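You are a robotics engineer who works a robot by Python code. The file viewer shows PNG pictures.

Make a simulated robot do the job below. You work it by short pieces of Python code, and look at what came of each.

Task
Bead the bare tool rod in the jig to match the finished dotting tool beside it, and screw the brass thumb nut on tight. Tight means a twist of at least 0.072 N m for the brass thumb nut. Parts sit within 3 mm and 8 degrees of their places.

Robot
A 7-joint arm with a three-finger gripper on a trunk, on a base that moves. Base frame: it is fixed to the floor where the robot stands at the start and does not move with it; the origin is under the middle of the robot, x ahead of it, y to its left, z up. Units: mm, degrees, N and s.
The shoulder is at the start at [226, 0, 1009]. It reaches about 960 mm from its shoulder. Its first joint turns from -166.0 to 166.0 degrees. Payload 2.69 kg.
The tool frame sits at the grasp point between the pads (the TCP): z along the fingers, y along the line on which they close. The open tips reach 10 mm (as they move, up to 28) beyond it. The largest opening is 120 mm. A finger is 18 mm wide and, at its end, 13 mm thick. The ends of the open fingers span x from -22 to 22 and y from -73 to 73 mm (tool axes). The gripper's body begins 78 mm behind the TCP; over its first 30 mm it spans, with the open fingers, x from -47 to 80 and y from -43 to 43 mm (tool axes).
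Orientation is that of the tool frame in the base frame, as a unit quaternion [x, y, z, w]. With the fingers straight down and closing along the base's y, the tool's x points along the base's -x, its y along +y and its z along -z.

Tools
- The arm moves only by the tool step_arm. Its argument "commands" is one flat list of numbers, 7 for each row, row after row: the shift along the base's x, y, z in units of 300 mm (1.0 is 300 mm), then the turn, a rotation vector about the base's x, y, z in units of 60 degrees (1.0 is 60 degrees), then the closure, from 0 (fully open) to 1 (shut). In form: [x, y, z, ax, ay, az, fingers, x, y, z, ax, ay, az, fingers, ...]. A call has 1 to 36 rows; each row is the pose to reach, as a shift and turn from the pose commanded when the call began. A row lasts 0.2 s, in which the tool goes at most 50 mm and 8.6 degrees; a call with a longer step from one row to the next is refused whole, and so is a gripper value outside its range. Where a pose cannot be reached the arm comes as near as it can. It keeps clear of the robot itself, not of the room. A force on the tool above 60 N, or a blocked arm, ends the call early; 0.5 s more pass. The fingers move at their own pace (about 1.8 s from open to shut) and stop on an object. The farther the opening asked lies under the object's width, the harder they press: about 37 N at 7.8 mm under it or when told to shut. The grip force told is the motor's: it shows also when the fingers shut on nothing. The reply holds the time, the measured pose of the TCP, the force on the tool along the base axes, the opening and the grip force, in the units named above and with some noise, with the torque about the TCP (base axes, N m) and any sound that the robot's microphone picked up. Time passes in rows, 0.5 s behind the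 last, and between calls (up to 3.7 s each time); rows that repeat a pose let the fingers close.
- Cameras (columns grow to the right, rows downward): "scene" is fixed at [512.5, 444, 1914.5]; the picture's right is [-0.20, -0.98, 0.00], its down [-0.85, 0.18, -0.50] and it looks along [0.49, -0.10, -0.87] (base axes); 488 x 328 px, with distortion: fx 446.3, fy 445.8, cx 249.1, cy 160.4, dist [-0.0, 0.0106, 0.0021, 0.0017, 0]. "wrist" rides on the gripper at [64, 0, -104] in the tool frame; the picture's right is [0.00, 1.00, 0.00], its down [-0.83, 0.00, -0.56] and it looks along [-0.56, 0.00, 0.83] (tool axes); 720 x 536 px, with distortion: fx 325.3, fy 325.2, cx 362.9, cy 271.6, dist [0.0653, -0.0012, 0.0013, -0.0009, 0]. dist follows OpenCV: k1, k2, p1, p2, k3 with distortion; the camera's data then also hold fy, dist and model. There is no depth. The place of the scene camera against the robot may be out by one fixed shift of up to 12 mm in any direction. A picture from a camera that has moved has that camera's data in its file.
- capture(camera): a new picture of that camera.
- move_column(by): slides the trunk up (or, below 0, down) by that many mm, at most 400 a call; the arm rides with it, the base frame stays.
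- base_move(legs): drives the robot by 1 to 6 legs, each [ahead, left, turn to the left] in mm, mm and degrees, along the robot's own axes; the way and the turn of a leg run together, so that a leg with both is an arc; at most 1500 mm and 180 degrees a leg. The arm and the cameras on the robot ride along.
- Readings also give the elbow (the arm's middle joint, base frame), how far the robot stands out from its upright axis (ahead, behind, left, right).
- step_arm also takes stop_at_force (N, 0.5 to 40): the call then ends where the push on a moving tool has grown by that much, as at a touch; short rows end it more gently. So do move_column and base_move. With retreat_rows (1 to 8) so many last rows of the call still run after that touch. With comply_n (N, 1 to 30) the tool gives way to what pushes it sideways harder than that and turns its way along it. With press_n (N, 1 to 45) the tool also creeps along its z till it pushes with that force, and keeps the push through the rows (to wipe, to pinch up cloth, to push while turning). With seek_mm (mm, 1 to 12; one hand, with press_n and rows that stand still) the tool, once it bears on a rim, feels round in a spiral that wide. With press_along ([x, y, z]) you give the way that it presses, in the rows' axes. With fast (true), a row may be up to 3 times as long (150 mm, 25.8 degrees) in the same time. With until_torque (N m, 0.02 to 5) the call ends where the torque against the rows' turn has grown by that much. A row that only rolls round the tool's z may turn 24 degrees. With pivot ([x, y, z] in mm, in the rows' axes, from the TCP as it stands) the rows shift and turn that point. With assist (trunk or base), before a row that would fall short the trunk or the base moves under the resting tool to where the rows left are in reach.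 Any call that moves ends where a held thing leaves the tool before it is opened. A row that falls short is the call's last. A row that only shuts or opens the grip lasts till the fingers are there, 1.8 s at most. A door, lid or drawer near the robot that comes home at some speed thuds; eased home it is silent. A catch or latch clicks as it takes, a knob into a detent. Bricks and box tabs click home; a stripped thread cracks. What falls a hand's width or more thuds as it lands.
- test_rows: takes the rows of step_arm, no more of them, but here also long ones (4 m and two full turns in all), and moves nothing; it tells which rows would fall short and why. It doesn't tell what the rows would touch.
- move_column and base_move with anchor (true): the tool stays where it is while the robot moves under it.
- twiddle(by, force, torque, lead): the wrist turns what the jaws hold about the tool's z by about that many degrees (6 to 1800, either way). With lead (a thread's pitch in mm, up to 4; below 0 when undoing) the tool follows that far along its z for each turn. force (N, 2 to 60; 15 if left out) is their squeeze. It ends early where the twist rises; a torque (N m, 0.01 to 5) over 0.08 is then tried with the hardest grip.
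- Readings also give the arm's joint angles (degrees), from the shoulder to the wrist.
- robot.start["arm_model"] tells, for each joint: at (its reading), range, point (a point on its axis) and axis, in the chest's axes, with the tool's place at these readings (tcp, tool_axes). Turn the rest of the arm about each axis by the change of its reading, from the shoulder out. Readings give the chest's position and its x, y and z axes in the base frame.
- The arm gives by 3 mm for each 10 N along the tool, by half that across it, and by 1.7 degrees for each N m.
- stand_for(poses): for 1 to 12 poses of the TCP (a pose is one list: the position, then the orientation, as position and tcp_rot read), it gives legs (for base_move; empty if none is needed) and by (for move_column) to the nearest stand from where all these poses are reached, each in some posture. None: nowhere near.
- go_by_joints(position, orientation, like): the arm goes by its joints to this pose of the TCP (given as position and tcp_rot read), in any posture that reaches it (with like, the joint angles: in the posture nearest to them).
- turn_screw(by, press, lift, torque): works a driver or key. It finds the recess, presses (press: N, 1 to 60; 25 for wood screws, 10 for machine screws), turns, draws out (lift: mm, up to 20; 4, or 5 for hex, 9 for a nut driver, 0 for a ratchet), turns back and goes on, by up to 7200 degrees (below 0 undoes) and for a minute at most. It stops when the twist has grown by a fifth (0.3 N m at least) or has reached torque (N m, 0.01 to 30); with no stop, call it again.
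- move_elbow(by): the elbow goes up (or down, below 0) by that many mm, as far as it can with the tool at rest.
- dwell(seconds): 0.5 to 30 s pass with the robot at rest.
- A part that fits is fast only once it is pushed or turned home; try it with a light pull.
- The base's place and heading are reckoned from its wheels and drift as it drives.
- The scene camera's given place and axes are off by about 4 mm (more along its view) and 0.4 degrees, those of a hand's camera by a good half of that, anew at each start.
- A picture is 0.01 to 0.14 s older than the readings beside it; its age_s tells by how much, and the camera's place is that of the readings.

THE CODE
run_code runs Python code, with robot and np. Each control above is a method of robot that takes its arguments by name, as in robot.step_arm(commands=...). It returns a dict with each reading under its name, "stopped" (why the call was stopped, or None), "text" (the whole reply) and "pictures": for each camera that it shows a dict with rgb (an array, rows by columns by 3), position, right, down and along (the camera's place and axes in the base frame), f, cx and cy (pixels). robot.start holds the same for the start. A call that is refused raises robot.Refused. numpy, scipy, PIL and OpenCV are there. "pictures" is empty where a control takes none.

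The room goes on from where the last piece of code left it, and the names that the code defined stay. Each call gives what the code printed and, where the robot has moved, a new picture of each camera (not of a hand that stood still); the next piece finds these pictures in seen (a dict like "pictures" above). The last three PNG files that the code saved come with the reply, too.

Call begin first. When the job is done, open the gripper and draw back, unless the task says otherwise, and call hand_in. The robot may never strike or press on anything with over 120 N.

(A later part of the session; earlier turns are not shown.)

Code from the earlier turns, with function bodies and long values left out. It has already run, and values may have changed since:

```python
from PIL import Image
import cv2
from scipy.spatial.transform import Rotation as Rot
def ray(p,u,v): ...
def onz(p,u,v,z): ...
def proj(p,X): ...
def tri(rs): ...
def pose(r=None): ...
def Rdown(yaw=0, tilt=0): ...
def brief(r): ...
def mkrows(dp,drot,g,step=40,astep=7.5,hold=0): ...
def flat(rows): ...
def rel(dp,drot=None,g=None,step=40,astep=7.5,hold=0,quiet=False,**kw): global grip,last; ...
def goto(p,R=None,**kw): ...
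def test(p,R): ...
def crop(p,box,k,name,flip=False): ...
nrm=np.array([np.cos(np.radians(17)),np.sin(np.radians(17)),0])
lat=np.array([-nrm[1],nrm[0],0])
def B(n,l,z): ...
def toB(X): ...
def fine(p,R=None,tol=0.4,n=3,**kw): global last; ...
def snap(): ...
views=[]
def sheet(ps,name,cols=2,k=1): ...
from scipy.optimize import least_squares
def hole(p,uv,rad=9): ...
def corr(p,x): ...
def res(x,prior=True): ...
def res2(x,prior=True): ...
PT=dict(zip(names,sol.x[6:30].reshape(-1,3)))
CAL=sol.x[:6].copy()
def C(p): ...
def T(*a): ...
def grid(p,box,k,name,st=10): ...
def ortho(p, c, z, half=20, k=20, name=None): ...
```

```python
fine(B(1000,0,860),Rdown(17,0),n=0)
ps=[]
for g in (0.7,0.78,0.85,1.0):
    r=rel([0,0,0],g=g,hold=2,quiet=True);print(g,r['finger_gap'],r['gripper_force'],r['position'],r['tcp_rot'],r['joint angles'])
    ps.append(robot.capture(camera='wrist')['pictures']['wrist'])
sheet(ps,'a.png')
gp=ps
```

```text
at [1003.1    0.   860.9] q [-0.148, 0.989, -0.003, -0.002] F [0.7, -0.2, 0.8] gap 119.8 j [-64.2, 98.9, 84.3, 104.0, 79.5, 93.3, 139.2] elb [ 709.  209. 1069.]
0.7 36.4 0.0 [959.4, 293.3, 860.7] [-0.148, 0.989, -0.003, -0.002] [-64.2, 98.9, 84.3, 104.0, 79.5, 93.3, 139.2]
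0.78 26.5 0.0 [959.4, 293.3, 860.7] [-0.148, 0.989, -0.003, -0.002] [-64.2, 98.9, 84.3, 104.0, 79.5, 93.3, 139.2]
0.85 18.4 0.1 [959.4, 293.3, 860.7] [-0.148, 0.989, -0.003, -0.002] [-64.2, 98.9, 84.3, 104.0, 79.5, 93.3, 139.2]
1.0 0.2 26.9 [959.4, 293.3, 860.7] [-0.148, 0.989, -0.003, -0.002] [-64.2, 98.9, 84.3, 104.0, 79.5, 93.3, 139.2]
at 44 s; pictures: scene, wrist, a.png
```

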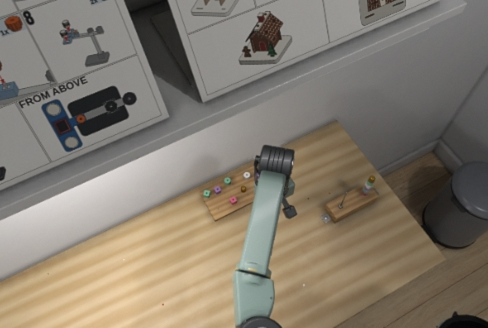

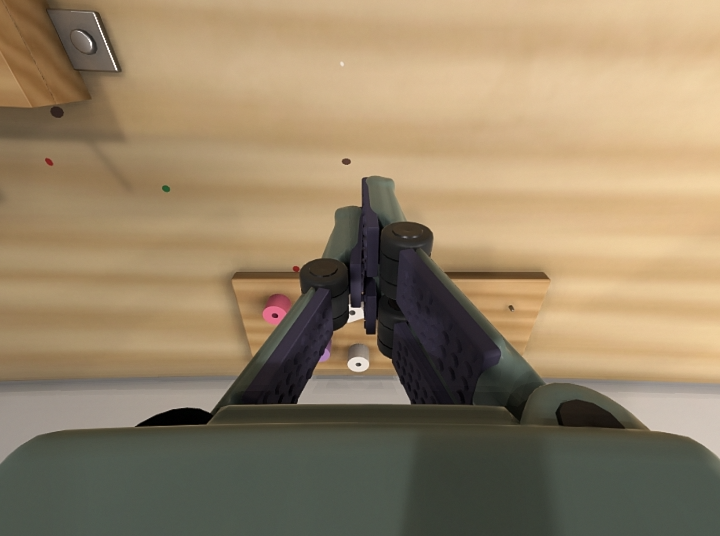

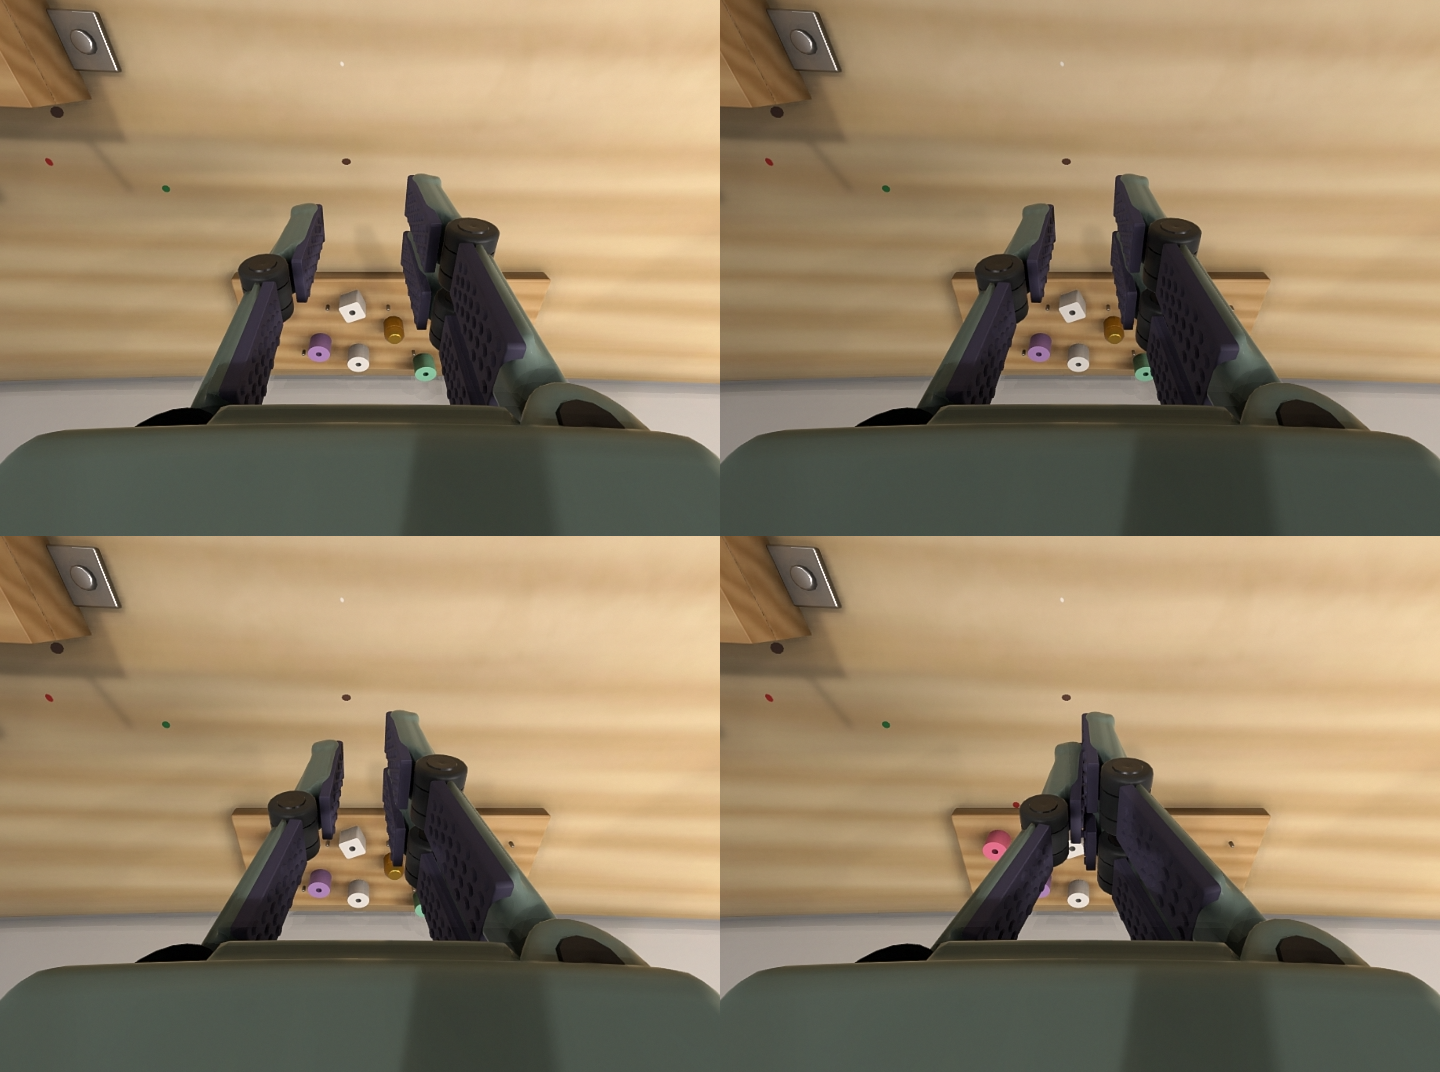

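```python
rel([0,0,0],g=0.0,hold=2,quiet=True)
goto(B(1090,20,850),Rdown(17,0),hold=3,quiet=True)
def pnp(p):
    c=C(p);ob=[]
    for n in ['whiteC','pinkC','purpR','whiteR','greenR','purpC','pinkR']:
        h=hole(p,proj(c,PT[n])[0],11)
        if h: ob.append((n,h[:2]))
    def f(x):
        q=dict(c);q['position']=c['position']+x
        return np.concatenate([proj(q,PT[n])[0]-uv for n,uv in ob])
    s_=least_squares(f,np.zeros(3));return c['position']+s_.x,np.std(s_.fun)
cum=np.zeros(3);base=None
for d in [(0,0,0),(0,1,0),(0,1,0),(0,-1,0),(0,-1,0),(1,0,0),(1,0,0),(-1,0,0),(-1,0,0),(0,0.4,0),(0,0.4,0),(0,0,-10),(0,0,10),(0,10,0),(0,-10,0)]:
    r=rel(B(*d),hold=3,quiet=True);cum+=d
    p=robot.capture(camera='wrist')['pictures']['wrist']
    X,e=pnp(p)
    row=np.array([toB(r['position']),toB(C(p)['position']),toB(X)])
    if base is None: base=row
    print(cum.round(1),'tcp',(row-base)[0].round(1),'cam',(row-base)[1].round(1),'pnp',(row-base)[2].round(2),round(e,2),r['joint angles'])
```

```text
[0. 0. 0.] tcp [0. 0. 0.] cam [0. 0. 0.] pnp [0. 0. 0.] 0.14 [-54.0, 97.8, 87.6, 84.0, 82.4, 93.3, 149.4]
[0. 1. 0.] tcp [0.4 1.8 1.6] cam [0.7 0.2 1.1] pnp [0.58 0.95 0.  ] 0.04 [-53.9, 97.8, 87.6, 83.8, 82.4, 93.3, 149.5]
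[0. 2. 0.] tcp [ 1.5  4.  -0.1] cam [1.7 1.5 0.5] pnp [1.62 2.59 0.06] 0.09 [-53.9, 97.8, 87.6, 83.4, 82.5, 93.4, 149.8]
[0. 1. 0.] tcp [1.  2.  0.6] cam [1.  1.1 0.6] pnp [ 0.96  1.88 -0.04] 0.12 [-53.9, 97.8, 87.6, 83.6, 82.5, 93.3, 149.7]
[0. 0. 0.] tcp [1.  1.1 0.7] cam [ 1.6 -2.2  0.2] pnp [ 1.49  0.11 -0.04] 0.08 [-53.8, 97.8, 87.6, 83.6, 82.5, 93.3, 149.5]
[1. 0. 0.] tcp [ 1.7  2.3 -0.3] cam [ 1.6 -0.7 -1.4] pnp [ 1.91  1.38 -1.14] 0.11 [-53.8, 97.7, 87.7, 83.4, 82.5, 93.3, 149.7]
[2. 0. 0.] tcp [ 2.6  0.3 -0.4] cam [ 2.6 -0.5 -0.1] pnp [ 2.86  0.59 -1.06] 0.05 [-53.6, 97.7, 87.7, 83.2, 82.5, 93.3, 149.7]
[1. 0. 0.] tcp [ 2.2  0.4 -0.1] cam [ 2.1 -0.3  0.2] pnp [ 2.45  0.69 -0.76] 0.07 [-53.7, 97.8, 87.7, 83.3, 82.5, 93.3, 149.7]
[0. 0. 0.] tcp [ 1.3  0.4 -0.2] cam [ 1.8 -0.9 -0.8] pnp [ 1.04  0.04 -0.73] 0.08 [-53.8, 97.8, 87.7, 83.7, 82.5, 93.3, 149.5]
[0.  0.4 0. ] tcp [ 1.3  0.4 -0.2] cam [ 1.8 -0.9 -0.8] pnp [ 1.04  0.05 -0.78] 0.08 [-53.8, 97.8, 87.7, 83.7, 82.5, 93.3, 149.5]
[0.  0.8 0. ] tcp [1.8 3.6 0.4] cam [1.6 0.8 0.3] pnp [ 1.43  1.2  -0.88] 0.03 [-53.8, 97.8, 87.7, 83.5, 82.5, 93.3, 149.7]
[  0.    0.8 -10. ] tcp [ 1.1  1.9 -9.3] cam [  0.8   0.6 -10.7] pnp [  1.05   1.26 -10.37] 0.05 [-54.0, 97.1, 88.3, 84.0, 83.1, 92.6, 149.5]
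[0.  0.8 0. ] tcp [0.2 1.6 0. ] cam [ 1.4  0.4 -0.5] pnp [ 0.87  1.17 -0.43] 0.04 [-53.9, 97.8, 87.7, 83.7, 82.5, 93.3, 149.6]
[ 0.  10.8  0. ] tcp [ 0.6 12.9  1.1] cam [ 0.1 11.6  0. ] pnp [ 0.45 11.29 -0.42] 0.06 [-54.7, 97.8, 87.7, 83.3, 82.5, 93.3, 150.8]
[0.  0.8 0. ] tcp [ 0.8  2.8 -0.5] cam [ 0.2  1.1 -1.1] pnp [ 0.9   1.54 -1.37] 0.06 [-54.0, 97.8, 87.7, 83.7, 82.5, 93.2, 149.6]
at 61 s; pictures: scene, wrist
```

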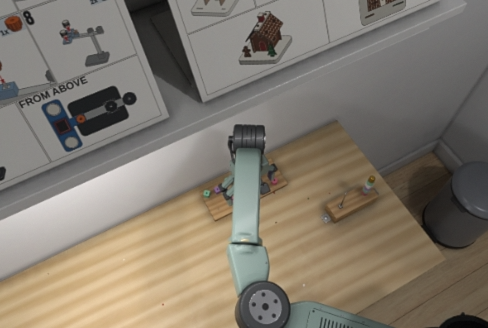

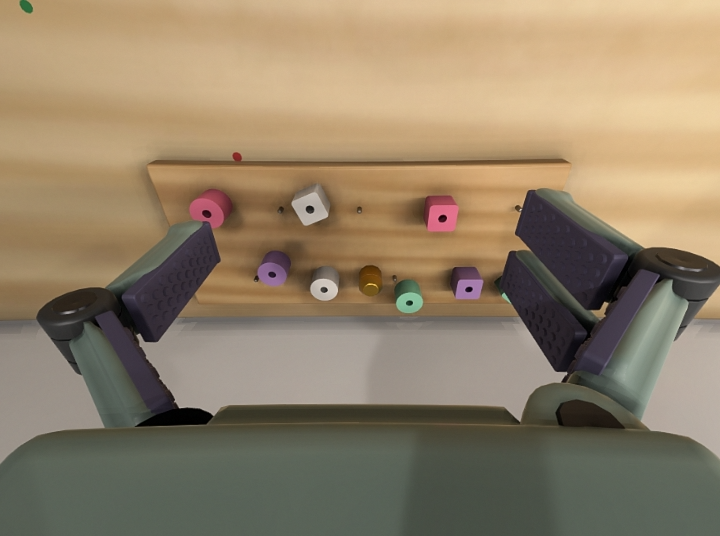

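```python
NUT0=B(1119.1,23.7,789.4)
print([proj(C(p),NUT0)[0].round(1) for p in gp], proj(C(seen['wrist']),NUT0))
ims=[np.array(grid(gp[0],(330,280,450,390),5,None)),np.array(grid(seen['wrist'],(310,210,430,320),5,None))]
last=robot.dwell(seconds=3);print(last['text'])
p=snap()
ims.append(np.array(grid(p,(310,210,430,320),5,None)))
ims.append(np.array(grid(views[5],(310,210,430,320),5,None)))
sheet(ims,'a.png')
print(toB(onz(C(p),370.5,288,789.4)))
```

```text
[array([393.4, 336.7]), array([393.4, 336.7]), array([393.4, 336.7]), array([393.4, 336.7])] [[367.56382268 248.901676  ]]
clock: 63.8
position: [1034.3, 338.2, 847.6]
tcp_rot: [-0.149, 0.989, 0.0, -0.002]
force: [0.9, 0.4, -0.1]
mean force: [0.04, 0.1, -0.03]
moment: [-0.03, 0.0, 0.04]
finger_gap: 119.9
gripper_force: 0.1
joint angles: [-54.0, 97.7, 87.7, 83.7, 82.5, 93.2, 149.7]
elbow: [677.3, 387.3, 1059.2]
trunk travel left (down, up): [-586.0, 28.0]
robot x, y, heading: [311.4, -7.5, 16.9]
stands out: [842.0, 306.0, 336.0, 306.0]
chest position: [430.5, 32.4, 1009.2]
chest axes: [[0.9572, 0.2894, 0.0], [-0.2894, 0.9572, 0.0], [0.0, 0.0, 1.0]]
[1148.0429634    26.14774749  789.4       ]
at 64 s; pictures: scene, wrist, a.png
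```

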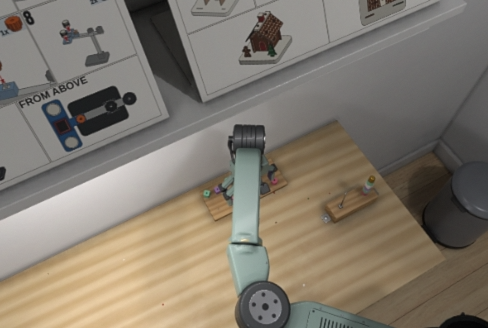

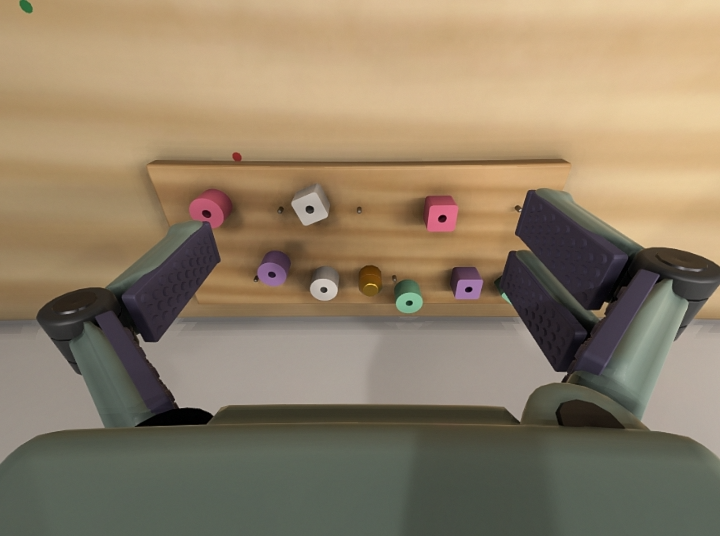

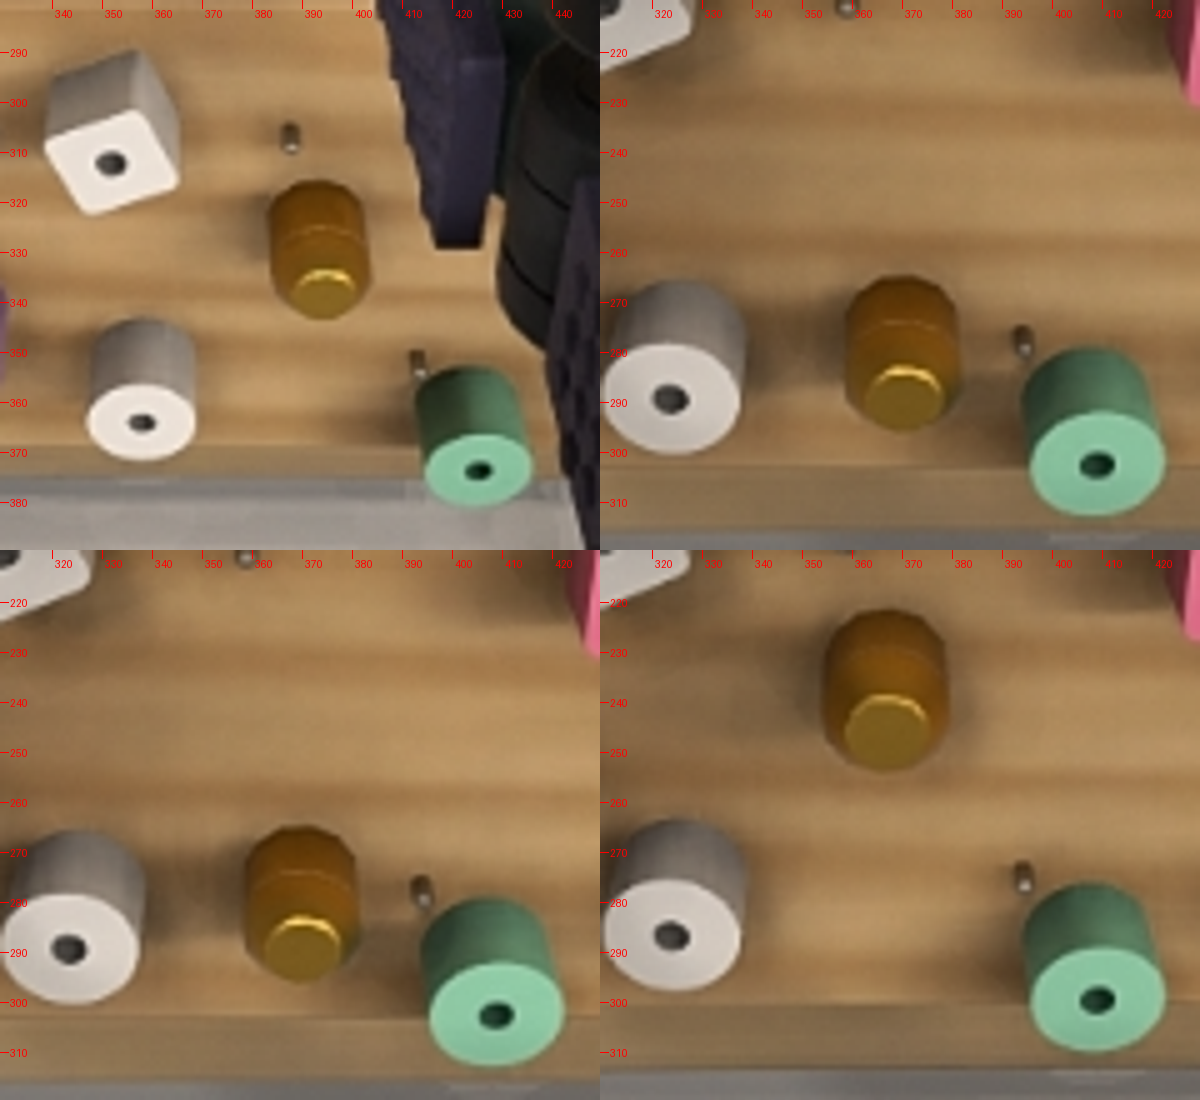

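```python
goto(B(1020,0,850),Rdown(17,0),g=0.85,hold=8,quiet=True)
goto(B(1020,0,797),Rdown(17,0),hold=2)
pa=snap()
r=rel([0,0,-22],step=1.0,stop_at_force=3);print(r['text'])
r=robot.dwell(seconds=0.6);print(r['position'],r['mean force']);last=r
pb=snap()
rel([0,0,15],hold=2)
```

```text
{'clock': 66.9, 'position': [975.5, 297.7, 797.3], 'tcp_rot': [-0.146, 0.989, 0.001, 0.003], 'force': [0.4, -0.7, 0.6], 'moment': [-0.03, 0.02, 0.04], 'finger_gap': 17.7, 'gripper_force': 0.0, 'stopped': None}
{'clock': 69.6, 'position': [976.9, 298.6, 788.4], 'tcp_rot': [-0.146, 0.989, 0.001, 0.003], 'force': [0.4, 0.1, 2.2], 'moment': [0.01, -0.01, 0.0], 'finger_gap': 18.0, 'gripper_force': 0.0, 'stopped': "stopped in row 11: the force on the tool changed by as much as was asked; the commanded pose now lies on the row's line, as far along as the tool got"}
clock: 69.6
position: [976.9, 298.6, 788.4]
tcp_rot: [-0.146, 0.989, 0.001, 0.003]
force: [0.4, 0.1, 2.2]
moment: [0.01, -0.01, 0.0]
finger_gap: 18.0
gripper_force: 0.0
joint angles: [-61.9, 94.1, 91.3, 102.0, 86.4, 87.8, 140.0]
elbow: [631.7, 407.0, 1034.6]
joints allow a turn about the tool's z of: [30.0, -320.0]
trunk travel left (down, up): [-586.0, 27.0]
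robot x, y, heading: [311.4, -7.6, 16.9]
stands out: [776.0, 306.0, 369.0, 306.0]
chest position: [430.4, 32.4, 1009.2]
chest axes: [[0.9572, 0.2894, 0.0], [-0.2894, 0.9572, 0.0], [0.0, 0.0, 1.0]]
stopped in row 11: the force on the tool changed by as much as was asked; the commanded pose now lies on the row's line, as far along as the tool got
[976.9, 298.7, 788.4] [-0.06, 0.45, 0.33]
{'clock': 71.0, 'position': [976.9, 296.9, 803.4], 'tcp_rot': [-0.146, 0.989, 0.0, -0.004], 'force': [1.0, 0.9, 0.0], 'moment': [-0.04, -0.01, 0.01], 'finger_gap': 17.5, 'gripper_force': 0.0, 'stopped': None}
at 71 s; pictures: scene, wrist
```

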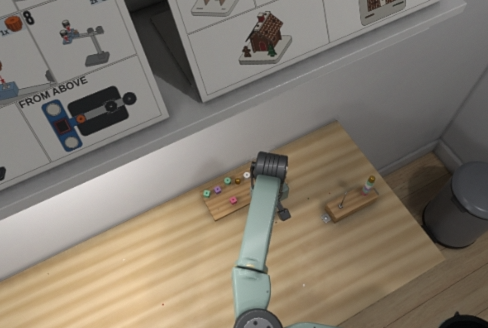

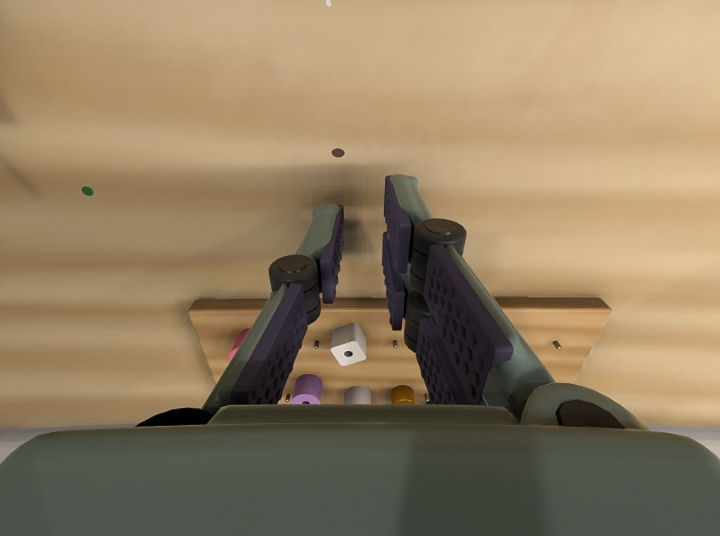

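```python
Ps=[];As=[]
for p in views[1:]:
    R=Rot.from_quat(p['q']).as_matrix()
    Ps.append(R.T@(p['position']-p['tcp']));As.append(R.T@np.stack([p['right'],p['down'],p['along']],1))
Pm=np.mean(Ps,0);Am=Rot.from_matrix(np.array(As)).mean().as_matrix();print(Pm,Am)
GT=dict(views[0]);GT.pop('rgb');GT['position']=Pm;GT['right'],GT['down'],GT['along']=Am.T
CT=C(GT);print(CT['position'],CT['along'])
def ony(c,u,v,y):
    o,d=ray(c,u,v);return o+d*(y-o[1])/d[1]
for c in (GT,CT):
    print([ony(c,*a).round(1) for a in [(209,222,-60),(220,260,-60),(529,191,60),(516,232,60),(511,253,60),(500,285,60)]])
a=grid(views[-3],(490,180,580,300),8,None);b=grid(views[-3],(160,180,250,300),8,None)
sheet([np.array(b),np.array(a)],'a.png')
grid(seen['wrist'],(300,165,430,335),7,'b.png')
```

```text
[  63.00343868    0.43076228 -102.81946644] [[ 4.85142253e-03 -8.31405653e-01 -5.55644764e-01]
 [ 9.99988032e-01  3.68201243e-03  3.22169600e-03]
 [-6.32645341e-04 -5.55653744e-01  8.31413566e-01]]
[  64.78740326    0.29336312 -109.87564801] [-0.55787143  0.00113164  0.82992662]
[array([  6.5, -60. ,  16.7]), array([-11.2, -60. ,  16.7]), array([21.6, 60. , 11.4]), array([ 5.2, 60. , 11.7]), array([-3.6, 60. , 10.7]), array([-20.2,  60. ,  11.7])]
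[array([  8.4, -60. ,   8.6]), array([ -9.1, -60. ,   8.5]), array([22.7, 60. ,  5.1]), array([ 6.2, 60. ,  5.3]), array([-2.6, 60. ,  4.3]), array([-19.4,  60. ,   5.4])]
at 71 s; pictures: a.png, b.png
```

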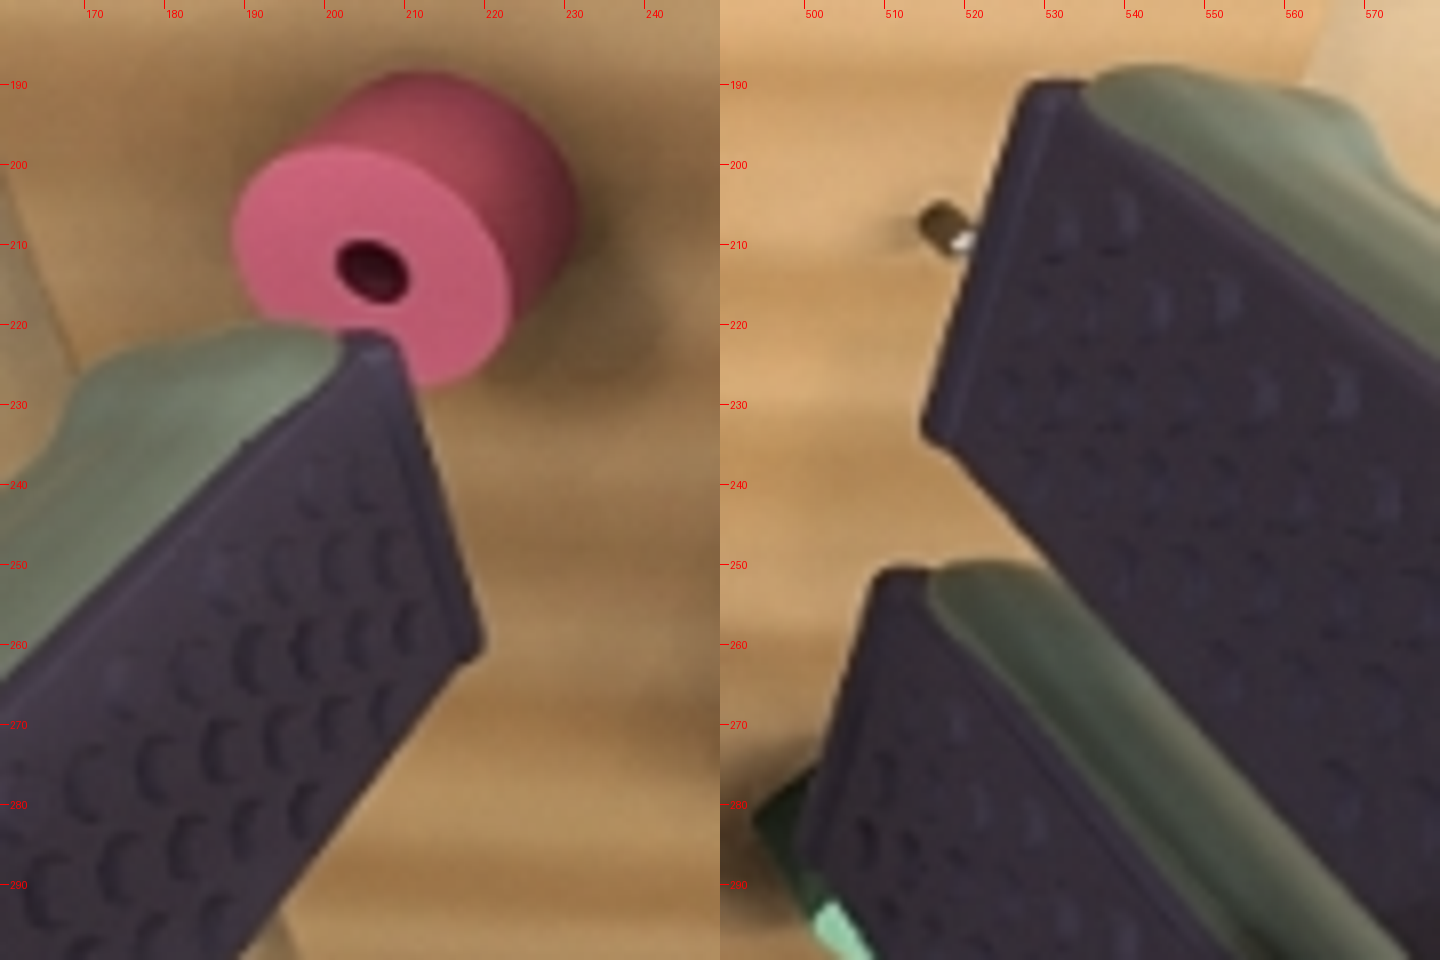

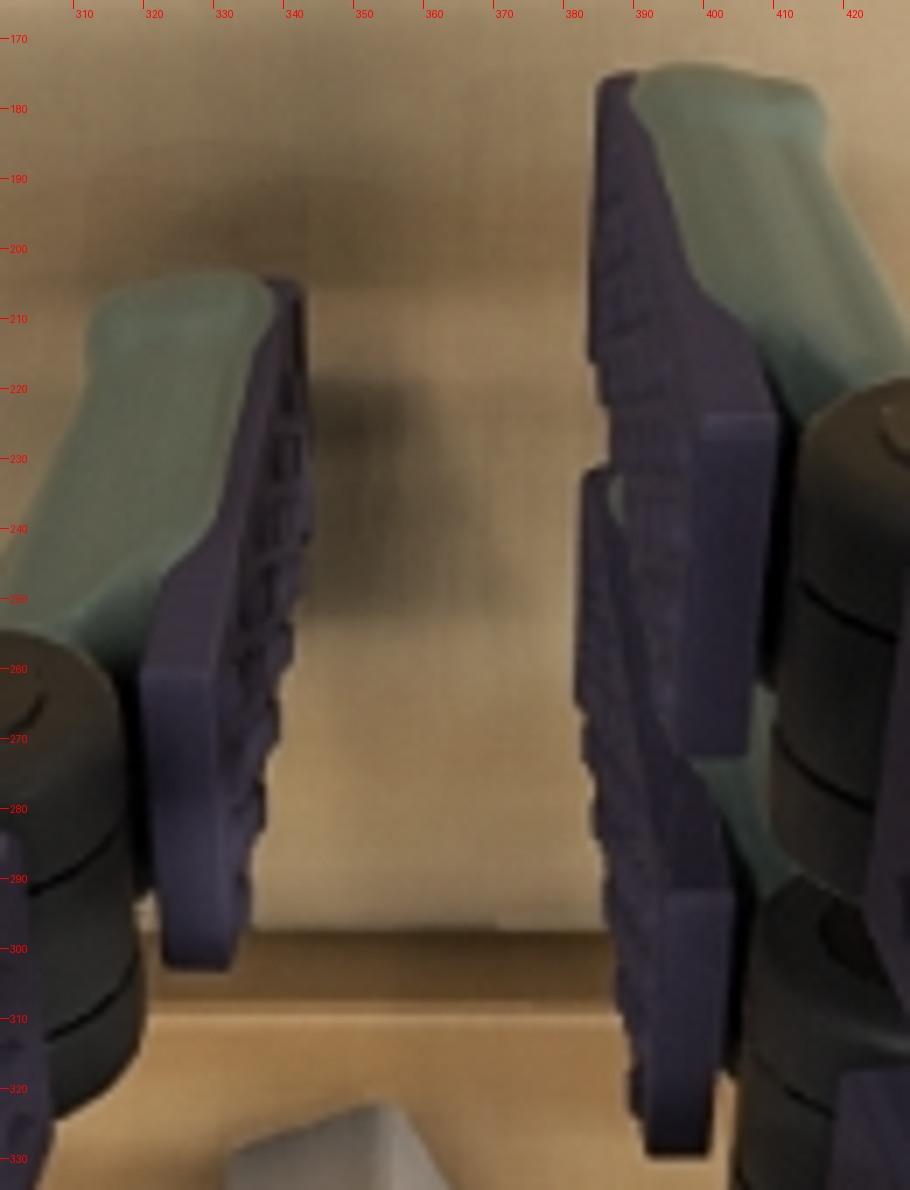

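```python
ACT=np.stack([CT['right'],CT['down'],CT['along']],1)
def toolpose(p):
    c=C(p);R=np.stack([c['right'],c['down'],c['along']],1)@ACT.T
    P=c['position']-R@CT['position']
    return P,R
def CZ(p):
    # camera with place averaged between its own reading and the TCP reading
    c=C(p);P,R=toolpose(p)
    if 'tcp' in p: c['position']=c['position']+0.35*(p['tcp']-P)
    return c
def TP(p):
    c=CZ(p);R=np.stack([c['right'],c['down'],c['along']],1)@ACT.T
    return c['position']-R@CT['position'],R
def G(gap): return 1-gap/120
def turn_to(R):
    _,Rt=toolpose(snap()); return R*Rot.from_matrix(Rt).inv()
def mv(P,R=None,**kw):
    # move, with the present pose taken from both readings
    p=snap();P0,R0=TP(p);kw.setdefault('hold',2);kw.setdefault('quiet',True)
    r=rel(np.array(P)-P0,None if R is None else R*Rot.from_matrix(R0).inv(),**kw)
    if r['stopped']: print('STOP',r['stopped'])
    return r
def st():
    p=snap();P,R=TP(p)
    print('tcp',toB(P).round(1),'zaxis',toB(R[:,2]).round(3),'yaw',round(np.degrees(np.arctan2(R[1,1],R[0,1]))-90,1),'F',last.get('mean force',last['force']),'M',last['moment'],'gap',last['finger_gap'],last['gripper_force'],'j',last['joint angles'])
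    return p
def find_hole(p,X,rad=14):
    c=CZ(p);h=hole(p,proj(c,X)[0],rad)
    return None if h is None else onz(c,h[0],h[1],X[2])
YC=0.7
def off_hole(p,X):
    Y=find_hole(p,X);P,R=TP(p)
    t=R.T@(Y-P);d=R@np.array([t[0],t[1]-YC,0]);return Y,t,d
mv(B(1020,0,850),g=G(28))
mv(PT['pinkR']+[0,0,55],Rdown(107,0))
p=st();Y,t,d=off_hole(p,PT['pinkR']);print(toB(Y),t)
rel(d+[0,0,-20],turn_to(Rdown(107,0)),hold=2,quiet=True)
p=st();Y,t,d=off_hole(p,Y);print(toB(Y),t)
grid(p,(270,150,460,330),5,'a.png')
```

```text
tcp [1099.9  -66.6  842.7] zaxis [-0.002  0.004 -1.   ] yaw -252.8 F [-0.04, -0.18, -0.42] M [-0.01, 0.01, 0.0] gap 27.4 0.1 j [-45.2, 101.9, 93.2, 83.8, 77.9, 88.5, 51.5]
[1098.86304222  -66.17279761  787.08381402] [-0.22641682  0.92209031 55.60293629]
tcp [1100.5  -66.3  823.4] zaxis [-0.003  0.004 -1.   ] yaw -252.8 F [-0.27, -0.47, -0.64] M [0.03, 0.0, 0.03] gap 27.4 0.1 j [-45.2, 100.5, 94.5, 84.4, 79.2, 87.0, 51.2]
[1099.74459522  -65.91239949  787.08381402] [-0.26405469  0.65531499 36.32267197]
at 76 s; pictures: scene, wrist, a.png
```

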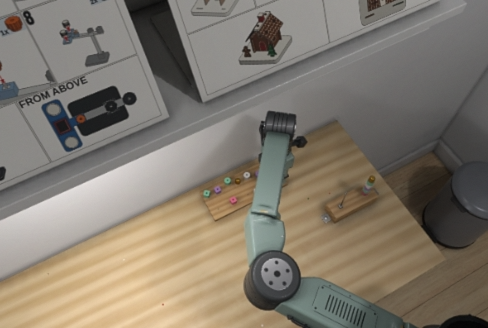

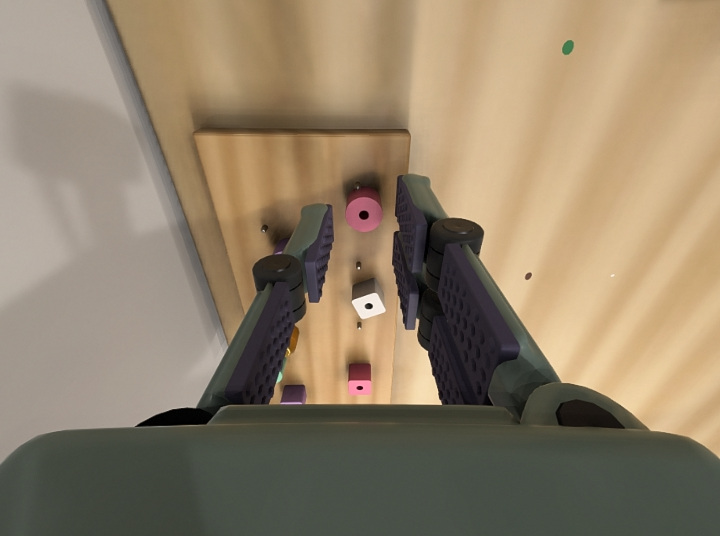

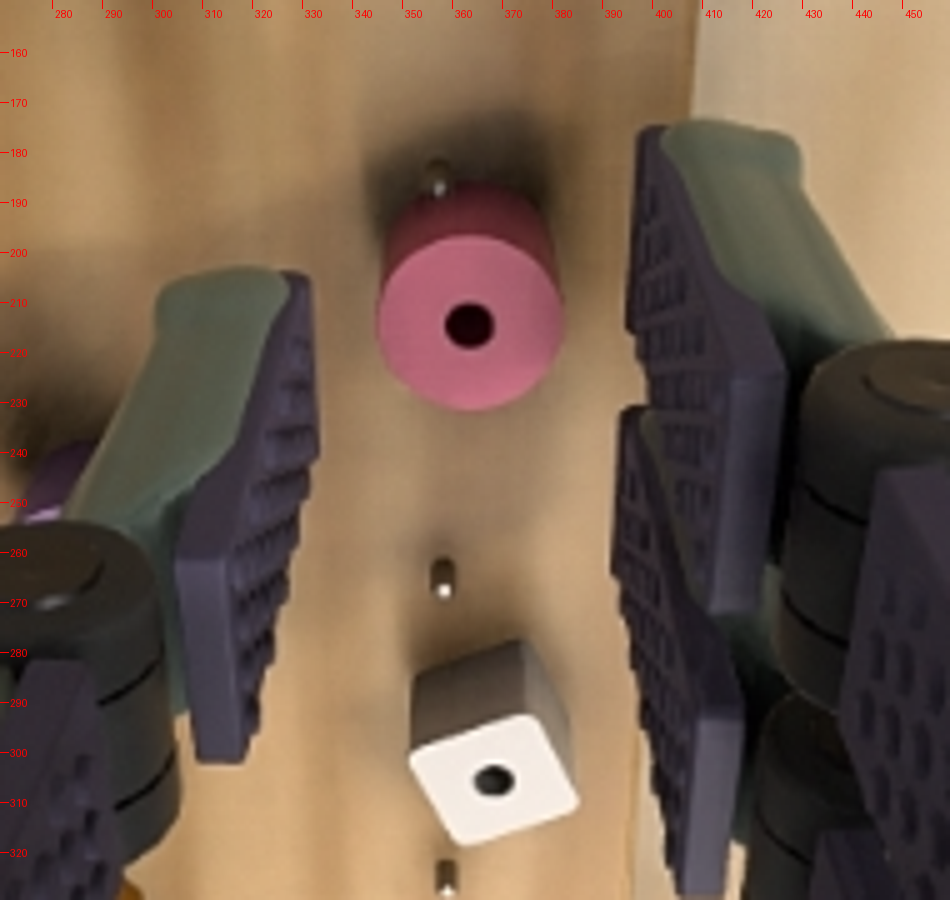

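```python
r=rel(d+[0,0,804.3-TP(p)[0][2]],step=3,stop_at_force=4,hold=2)
p=st();Y,t,d=off_hole(p,Y);print(toB(Y),t);pre=p
if not r['stopped']:
    rel([0,0,0],g=G(9),hold=3);p1=st()
    rel([0,0,30],step=6,hold=2);p2=st()
    sheet([np.array(grid(q,(310,180,420,290),5,None)) for q in (pre,p1,p2)],'a.png',3)
    print([hole(q,(364,233),14) for q in (pre,p1,p2)])
```

```text
{'clock': 77.9, 'position': [1070.2, 258.2, 803.1], 'tcp_rot': [0.805, -0.593, -0.002, 0.0], 'force': [1.1, 0.1, 0.6], 'moment': [-0.03, 0.02, -0.05], 'finger_gap': 27.4, 'gripper_force': 0.0, 'stopped': None}
tcp [1100.6  -65.9  803.5] zaxis [-0.002  0.005 -1.   ] yaw -252.8 F [0.23, -0.03, 0.16] M [-0.03, 0.02, -0.05] gap 27.4 0.0 j [-45.2, 99.1, 95.7, 84.5, 80.4, 85.5, 51.1]
[1099.03517636  -66.63805124  787.08381402] [ 0.83542422  1.47721768 16.42198936]
{'clock': 79.5, 'position': [1070.0, 258.4, 803.0], 'tcp_rot': [0.805, -0.594, 0.001, -0.002], 'force': [-0.6, 0.6, 0.1], 'moment': [-0.01, 0.0, 0.0], 'finger_gap': 17.6, 'gripper_force': 24.6, 'stopped': None}
tcp [1100.3  -65.5  803.2] zaxis [ 0.006  0.001 -1.   ] yaw -252.9 F [-0.17, 0.29, 0.41] M [-0.01, 0.0, 0.0] gap 17.6 24.6 j [-45.5, 99.1, 95.6, 85.0, 80.6, 85.1, 51.0]
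{'clock': 81.0, 'position': [1070.3, 259.8, 832.5], 'tcp_rot': [0.805, -0.594, 0.002, -0.002], 'force': [-1.0, 0.2, 0.1], 'moment': [0.03, 0.0, -0.01], 'finger_gap': 17.6, 'gripper_force': 24.7, 'stopped': None}
tcp [1100.8  -65.   832.8] zaxis [ 0.005  0.    -1.   ] yaw -252.8 F [-0.04, -0.02, -0.18] M [0.03, 0.0, -0.01] gap 17.6 24.7 j [-45.6, 101.2, 93.7, 84.4, 78.6, 87.3, 51.4]
[(np.float64(365.4171442215855), np.float64(231.3543192189324), 87.25), (np.float64(364.43015774180157), np.float64(230.98770236612702), 89.22222222222223), (np.float64(364.44739952718675), np.float64(230.99360160345358), 90.08333333333333)]
at 81 s; pictures: scene, wrist, a.png
```

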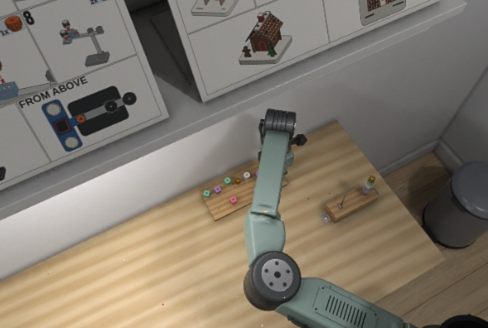

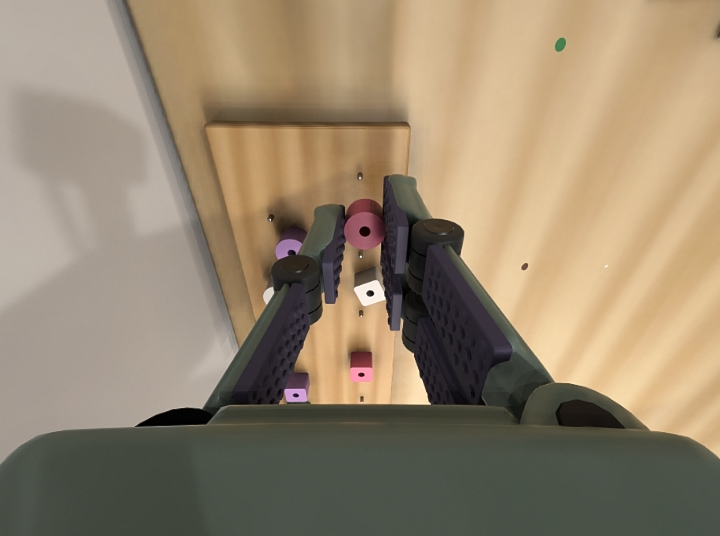

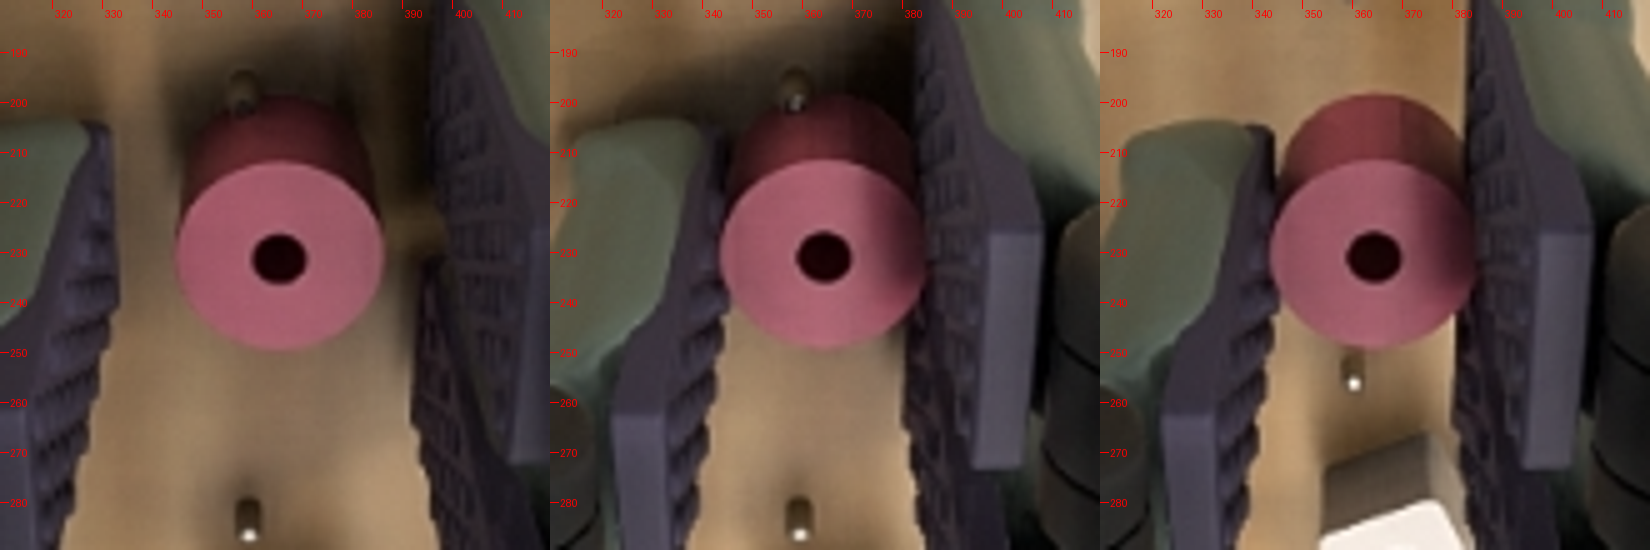

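```python
ROD=B(940.2,-180.8,884.9)
def inhand(p,z):
    h=hole(p,(364,232),14);return onz(CT,h[0],h[1],z)
HB=inhand(p2,16.2);print(HB)
rel([0,0,120],hold=0,quiet=True)
rv=[]
mv(ROD+[0,0,62],Rdown(107,0),hold=3);rv.append(st())
mv(ROD+[0,0,62],Rdown(62,0),hold=3);rv.append(st())
mv(ROD+[0,0,62],Rdown(-20,0),hold=3);rv.append(st())
mv(ROD+[0,0,62],Rdown(17,0),hold=3);rv.append(st())
sheet([np.array(grid(q,(330,140,400,210),10,None,5)) for q in rv],'a.png',2)
print([proj(CZ(q),ROD)[0].round(1) for q in rv])
```

```text
[ 1.12011071  1.05947224 16.2       ]
tcp [ 939.8 -178.9  946.9] zaxis [-0.004  0.002 -1.   ] yaw -252.8 F [-0.16, -0.2, -0.03] M [-0.01, -0.02, 0.02] gap 17.6 25.3 j [-49.5, 110.9, 76.9, 112.0, 65.5, 93.7, 23.8]
tcp [ 939.7 -181.7  946.9] zaxis [-0.002 -0.    -1.   ] yaw 61.8 F [0.22, -0.03, -0.05] M [-0.01, 0.02, 0.03] gap 17.6 25.0 j [-47.4, 104.8, 73.1, 112.0, 69.5, 99.5, 66.5]
tcp [ 939.4 -180.2  945.6] zaxis [-0.004 -0.001 -1.   ] yaw -19.8 F [-0.25, -0.11, 0.36] M [-0.01, -0.02, 0.02] gap 17.6 24.9 j [-47.3, 103.6, 72.7, 112.1, 70.4, 100.5, 147.9]
tcp [ 940.9 -181.4  948.4] zaxis [ 0.003  0.003 -1.   ] yaw 16.8 F [0.11, 0.15, 0.17] M [0.01, 0.02, 0.0] gap 17.6 24.7 j [-48.6, 108.7, 75.7, 112.0, 67.4, 95.7, 113.1]
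[array([361.2, 191.3]), array([362.6, 196.7]), array([362.7, 197.8]), array([363. , 192.2])]
at 91 s; pictures: scene, wrist, a.png
```

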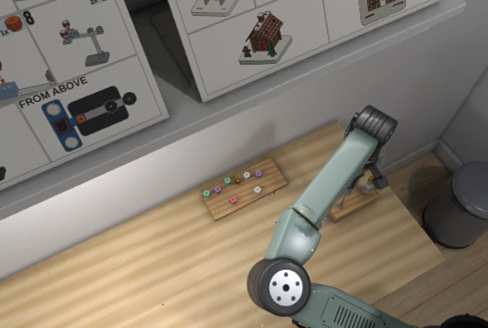

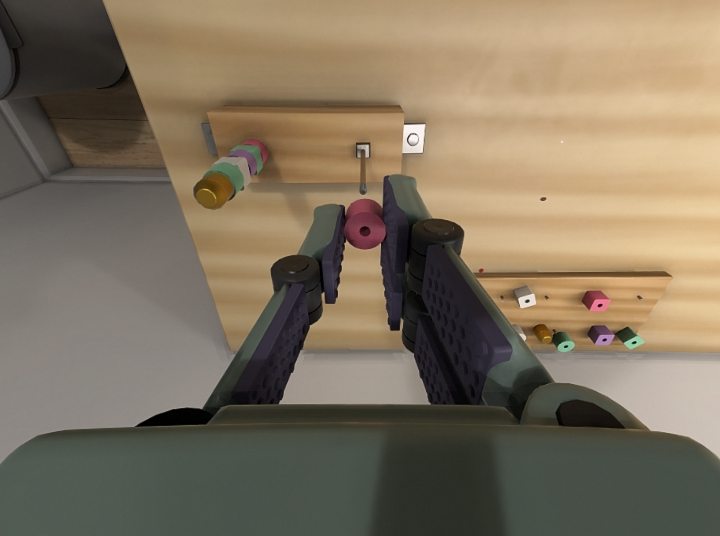

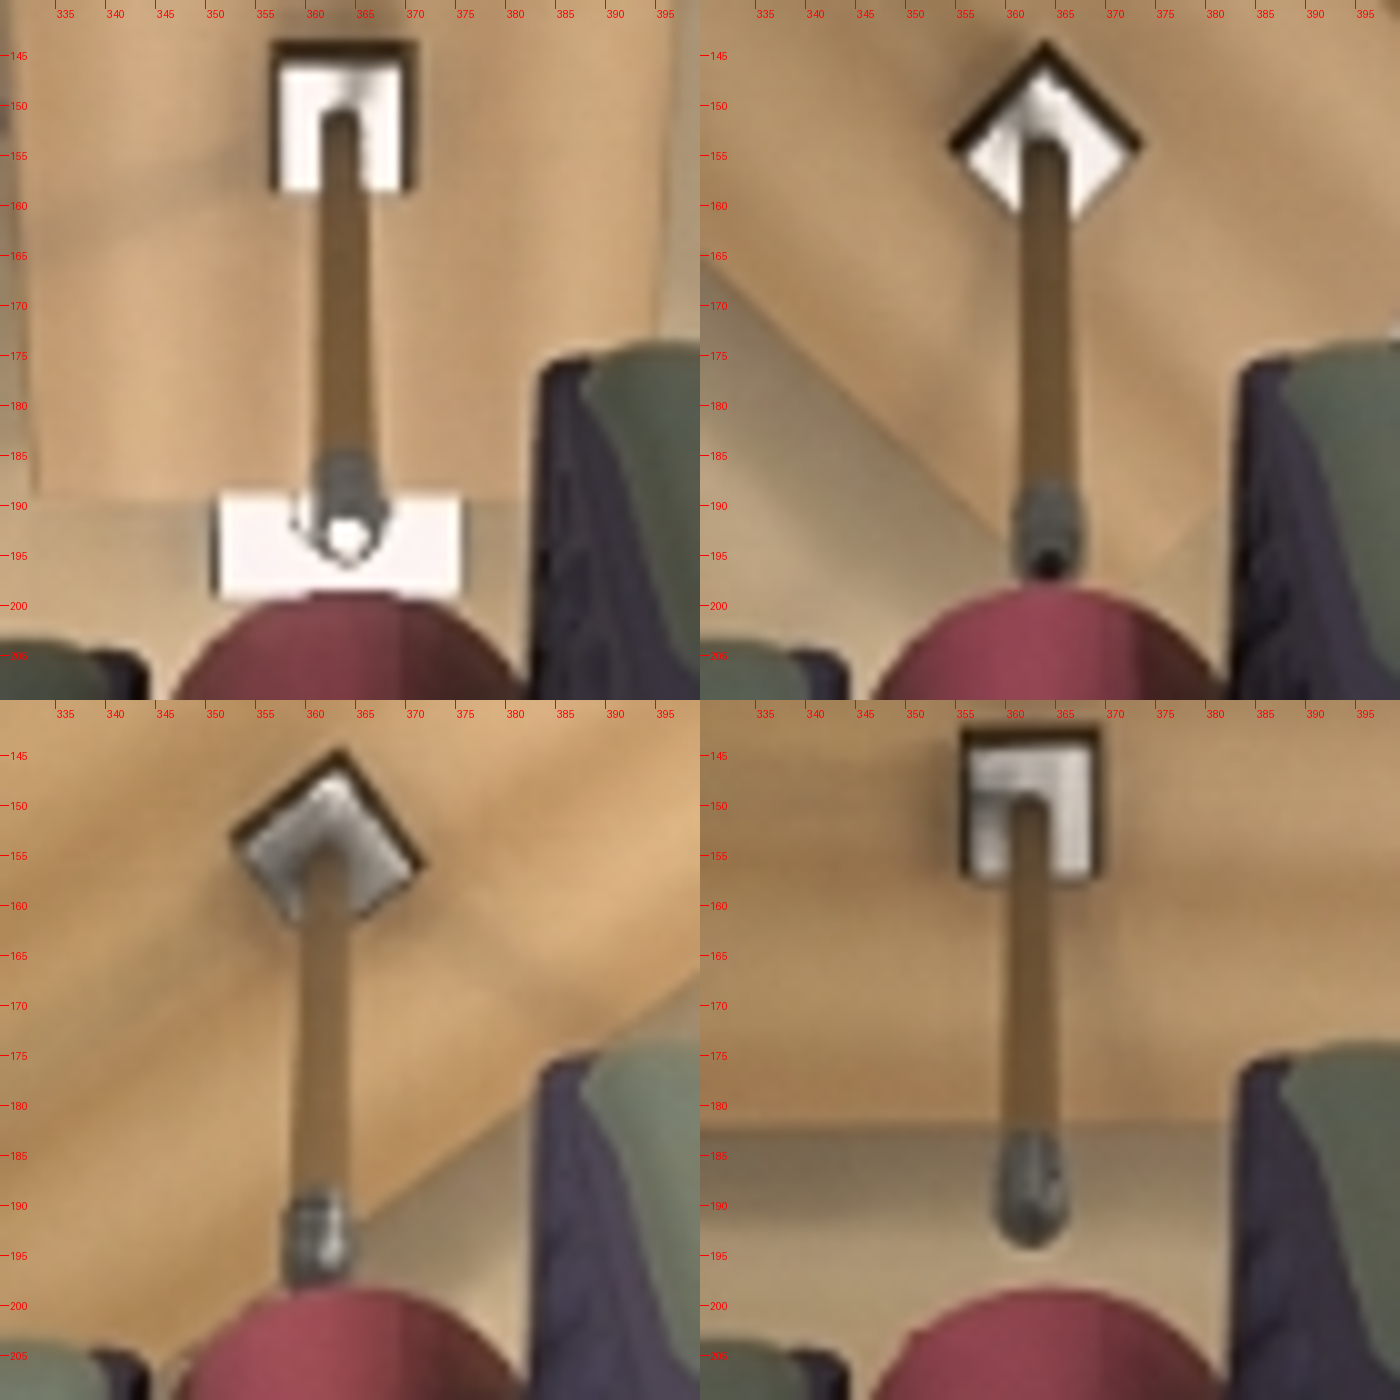

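```python
tops=[(364.0,193.3),(364.3,196.0),(361.2,197.2),(362.6,191.6)]
bases=[(363.6,152.2),(364.0,155.0),(362.0,155.4),(362.3,150.6)]
X,e=tri([ray(CZ(q),*a) for q,a in zip(rv,tops)]+[ray(CZ(views[0]),448.2,302.5),ray(CZ(views[2]),342.2,195.3)]);print(toB(X),np.round(e,1));ROD=X
X,e=tri([ray(CZ(q),*a) for q,a in zip(rv,bases)]+[ray(CZ(views[0]),433,200.3),ray(CZ(views[2]),347.5,154.5)]);print(toB(X),np.round(e,1));RB=X
for q,a,b in zip(rv,tops,bases):
    print(toB(onz(CZ(q),*a,ROD[2])).round(1),toB(onz(CZ(q),*b,RB[2])).round(1))
q=rv[-1];P,R=TP(q);Y=onz(CZ(q),*tops[-1],ROD[2])
bot=P+R@(HB+[0,0,15]);print('bead bottom',toB(bot),'rod',toB(Y))
```

```text
[ 939.02681524 -180.64424602  885.90094027] [0.7 0.1 0.4 0.6 0.5 0.2]
[ 938.56021099 -180.8715781   802.30016892] [0.3 0.1 0.2 0.3 0.1 0.2]
[ 938.7 -180.1  885.9] [ 938.5 -180.6  802.3]
[ 939.  -180.7  885.9] [ 938.7 -180.9  802.3]
[ 939.2 -181.   885.9] [ 938.6 -180.7  802.3]
[ 939.5 -181.   885.9] [ 938.7 -181.1  802.3]
bead bottom [ 939.90585095 -180.24308458  917.21580308] rod [ 939.51791752 -181.02088141  885.90094027]
at 91 s; pictures: none, as the robot has not moved
```

```python
ROD=B(939.2,-180.8,885.9)
def botpos(p,h=15):
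    P,R=TP(p);return P+R@(HB+[0,0,h])
def overlay(p,box=(325,130,405,260),k=8):
    from PIL import ImageDraw
    im=grid(p,box,k,None);d=ImageDraw.Draw(im);c=CZ(p)
    for t in np.linspace(0,1,8):
        u,v=proj(c,RB+(ROD-RB)*t)[0];x=(u-box[0]+.5)*k;y=(v-box[1]+.5)*k;d.ellipse([x-2,y-2,x+2,y+2],fill='cyan')
    return np.array(im)
rel(Y+[0,0,4]-bot,hold=2,quiet=True,step=10)
p=st();print('bottom',toB(botpos(p)));ims=[overlay(p)]
d=ROD-botpos(p);d[2]=0;print(toB(d))
if np.linalg.norm(d)>0.6:
    rel(d,hold=2,quiet=True);p=st();print('bottom',toB(botpos(p)));ims.append(overlay(p))
r=rel([0,0,-12],step=0.8,stop_at_force=3,hold=3)
p=st();print('bottom',toB(botpos(p)),hole(p,(364,232),14));ims.append(overlay(p))
sheet(ims,'a.png',3)
```

```text
tcp [ 939.6 -180.6  921.1] zaxis [ 0.002  0.002 -1.   ] yaw 16.7 F [-0.02, 0.39, -0.47] M [0.02, 0.01, -0.03] gap 17.6 24.6 j [-48.9, 106.9, 78.1, 114.1, 69.9, 93.6, 112.4]
bottom [ 938.53754832 -179.43964459  889.88138192]
[ 0.66245168 -1.36035541  0.        ]
tcp [ 940.8 -182.4  921.4] zaxis [ 0.003  0.001 -1.   ] yaw 16.7 F [-0.14, -0.17, -0.04] M [-0.01, 0.02, 0.01] gap 17.6 24.9 j [-48.4, 107.0, 78.2, 113.8, 69.9, 93.7, 112.4]
bottom [ 939.75914752 -181.3349823   890.24617889]
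{'clock': 96.2, 'position': [954.9, 98.4, 908.8], 'tcp_rot': [-0.145, 0.989, 0.002, 0.0], 'force': [0.5, 0.3, 0.5], 'moment': [0.02, 0.0, 0.02], 'finger_gap': 17.6, 'gripper_force': 25.3, 'stopped': None}
tcp [ 940.9 -184.1  909.2] zaxis [ 0.002  0.002 -1.   ] yaw 16.8 F [0.04, 0.16, -0.52] M [0.02, 0.0, 0.02] gap 17.6 25.3 j [-48.3, 106.1, 79.4, 114.7, 71.2, 92.6, 111.8]
bottom [ 939.85718465 -182.99158536  878.01141909] (np.float64(364.4768533955763), np.float64(230.75366788929642), 83.30555555555556)
at 96 s; pictures: scene, wrist, a.png
```

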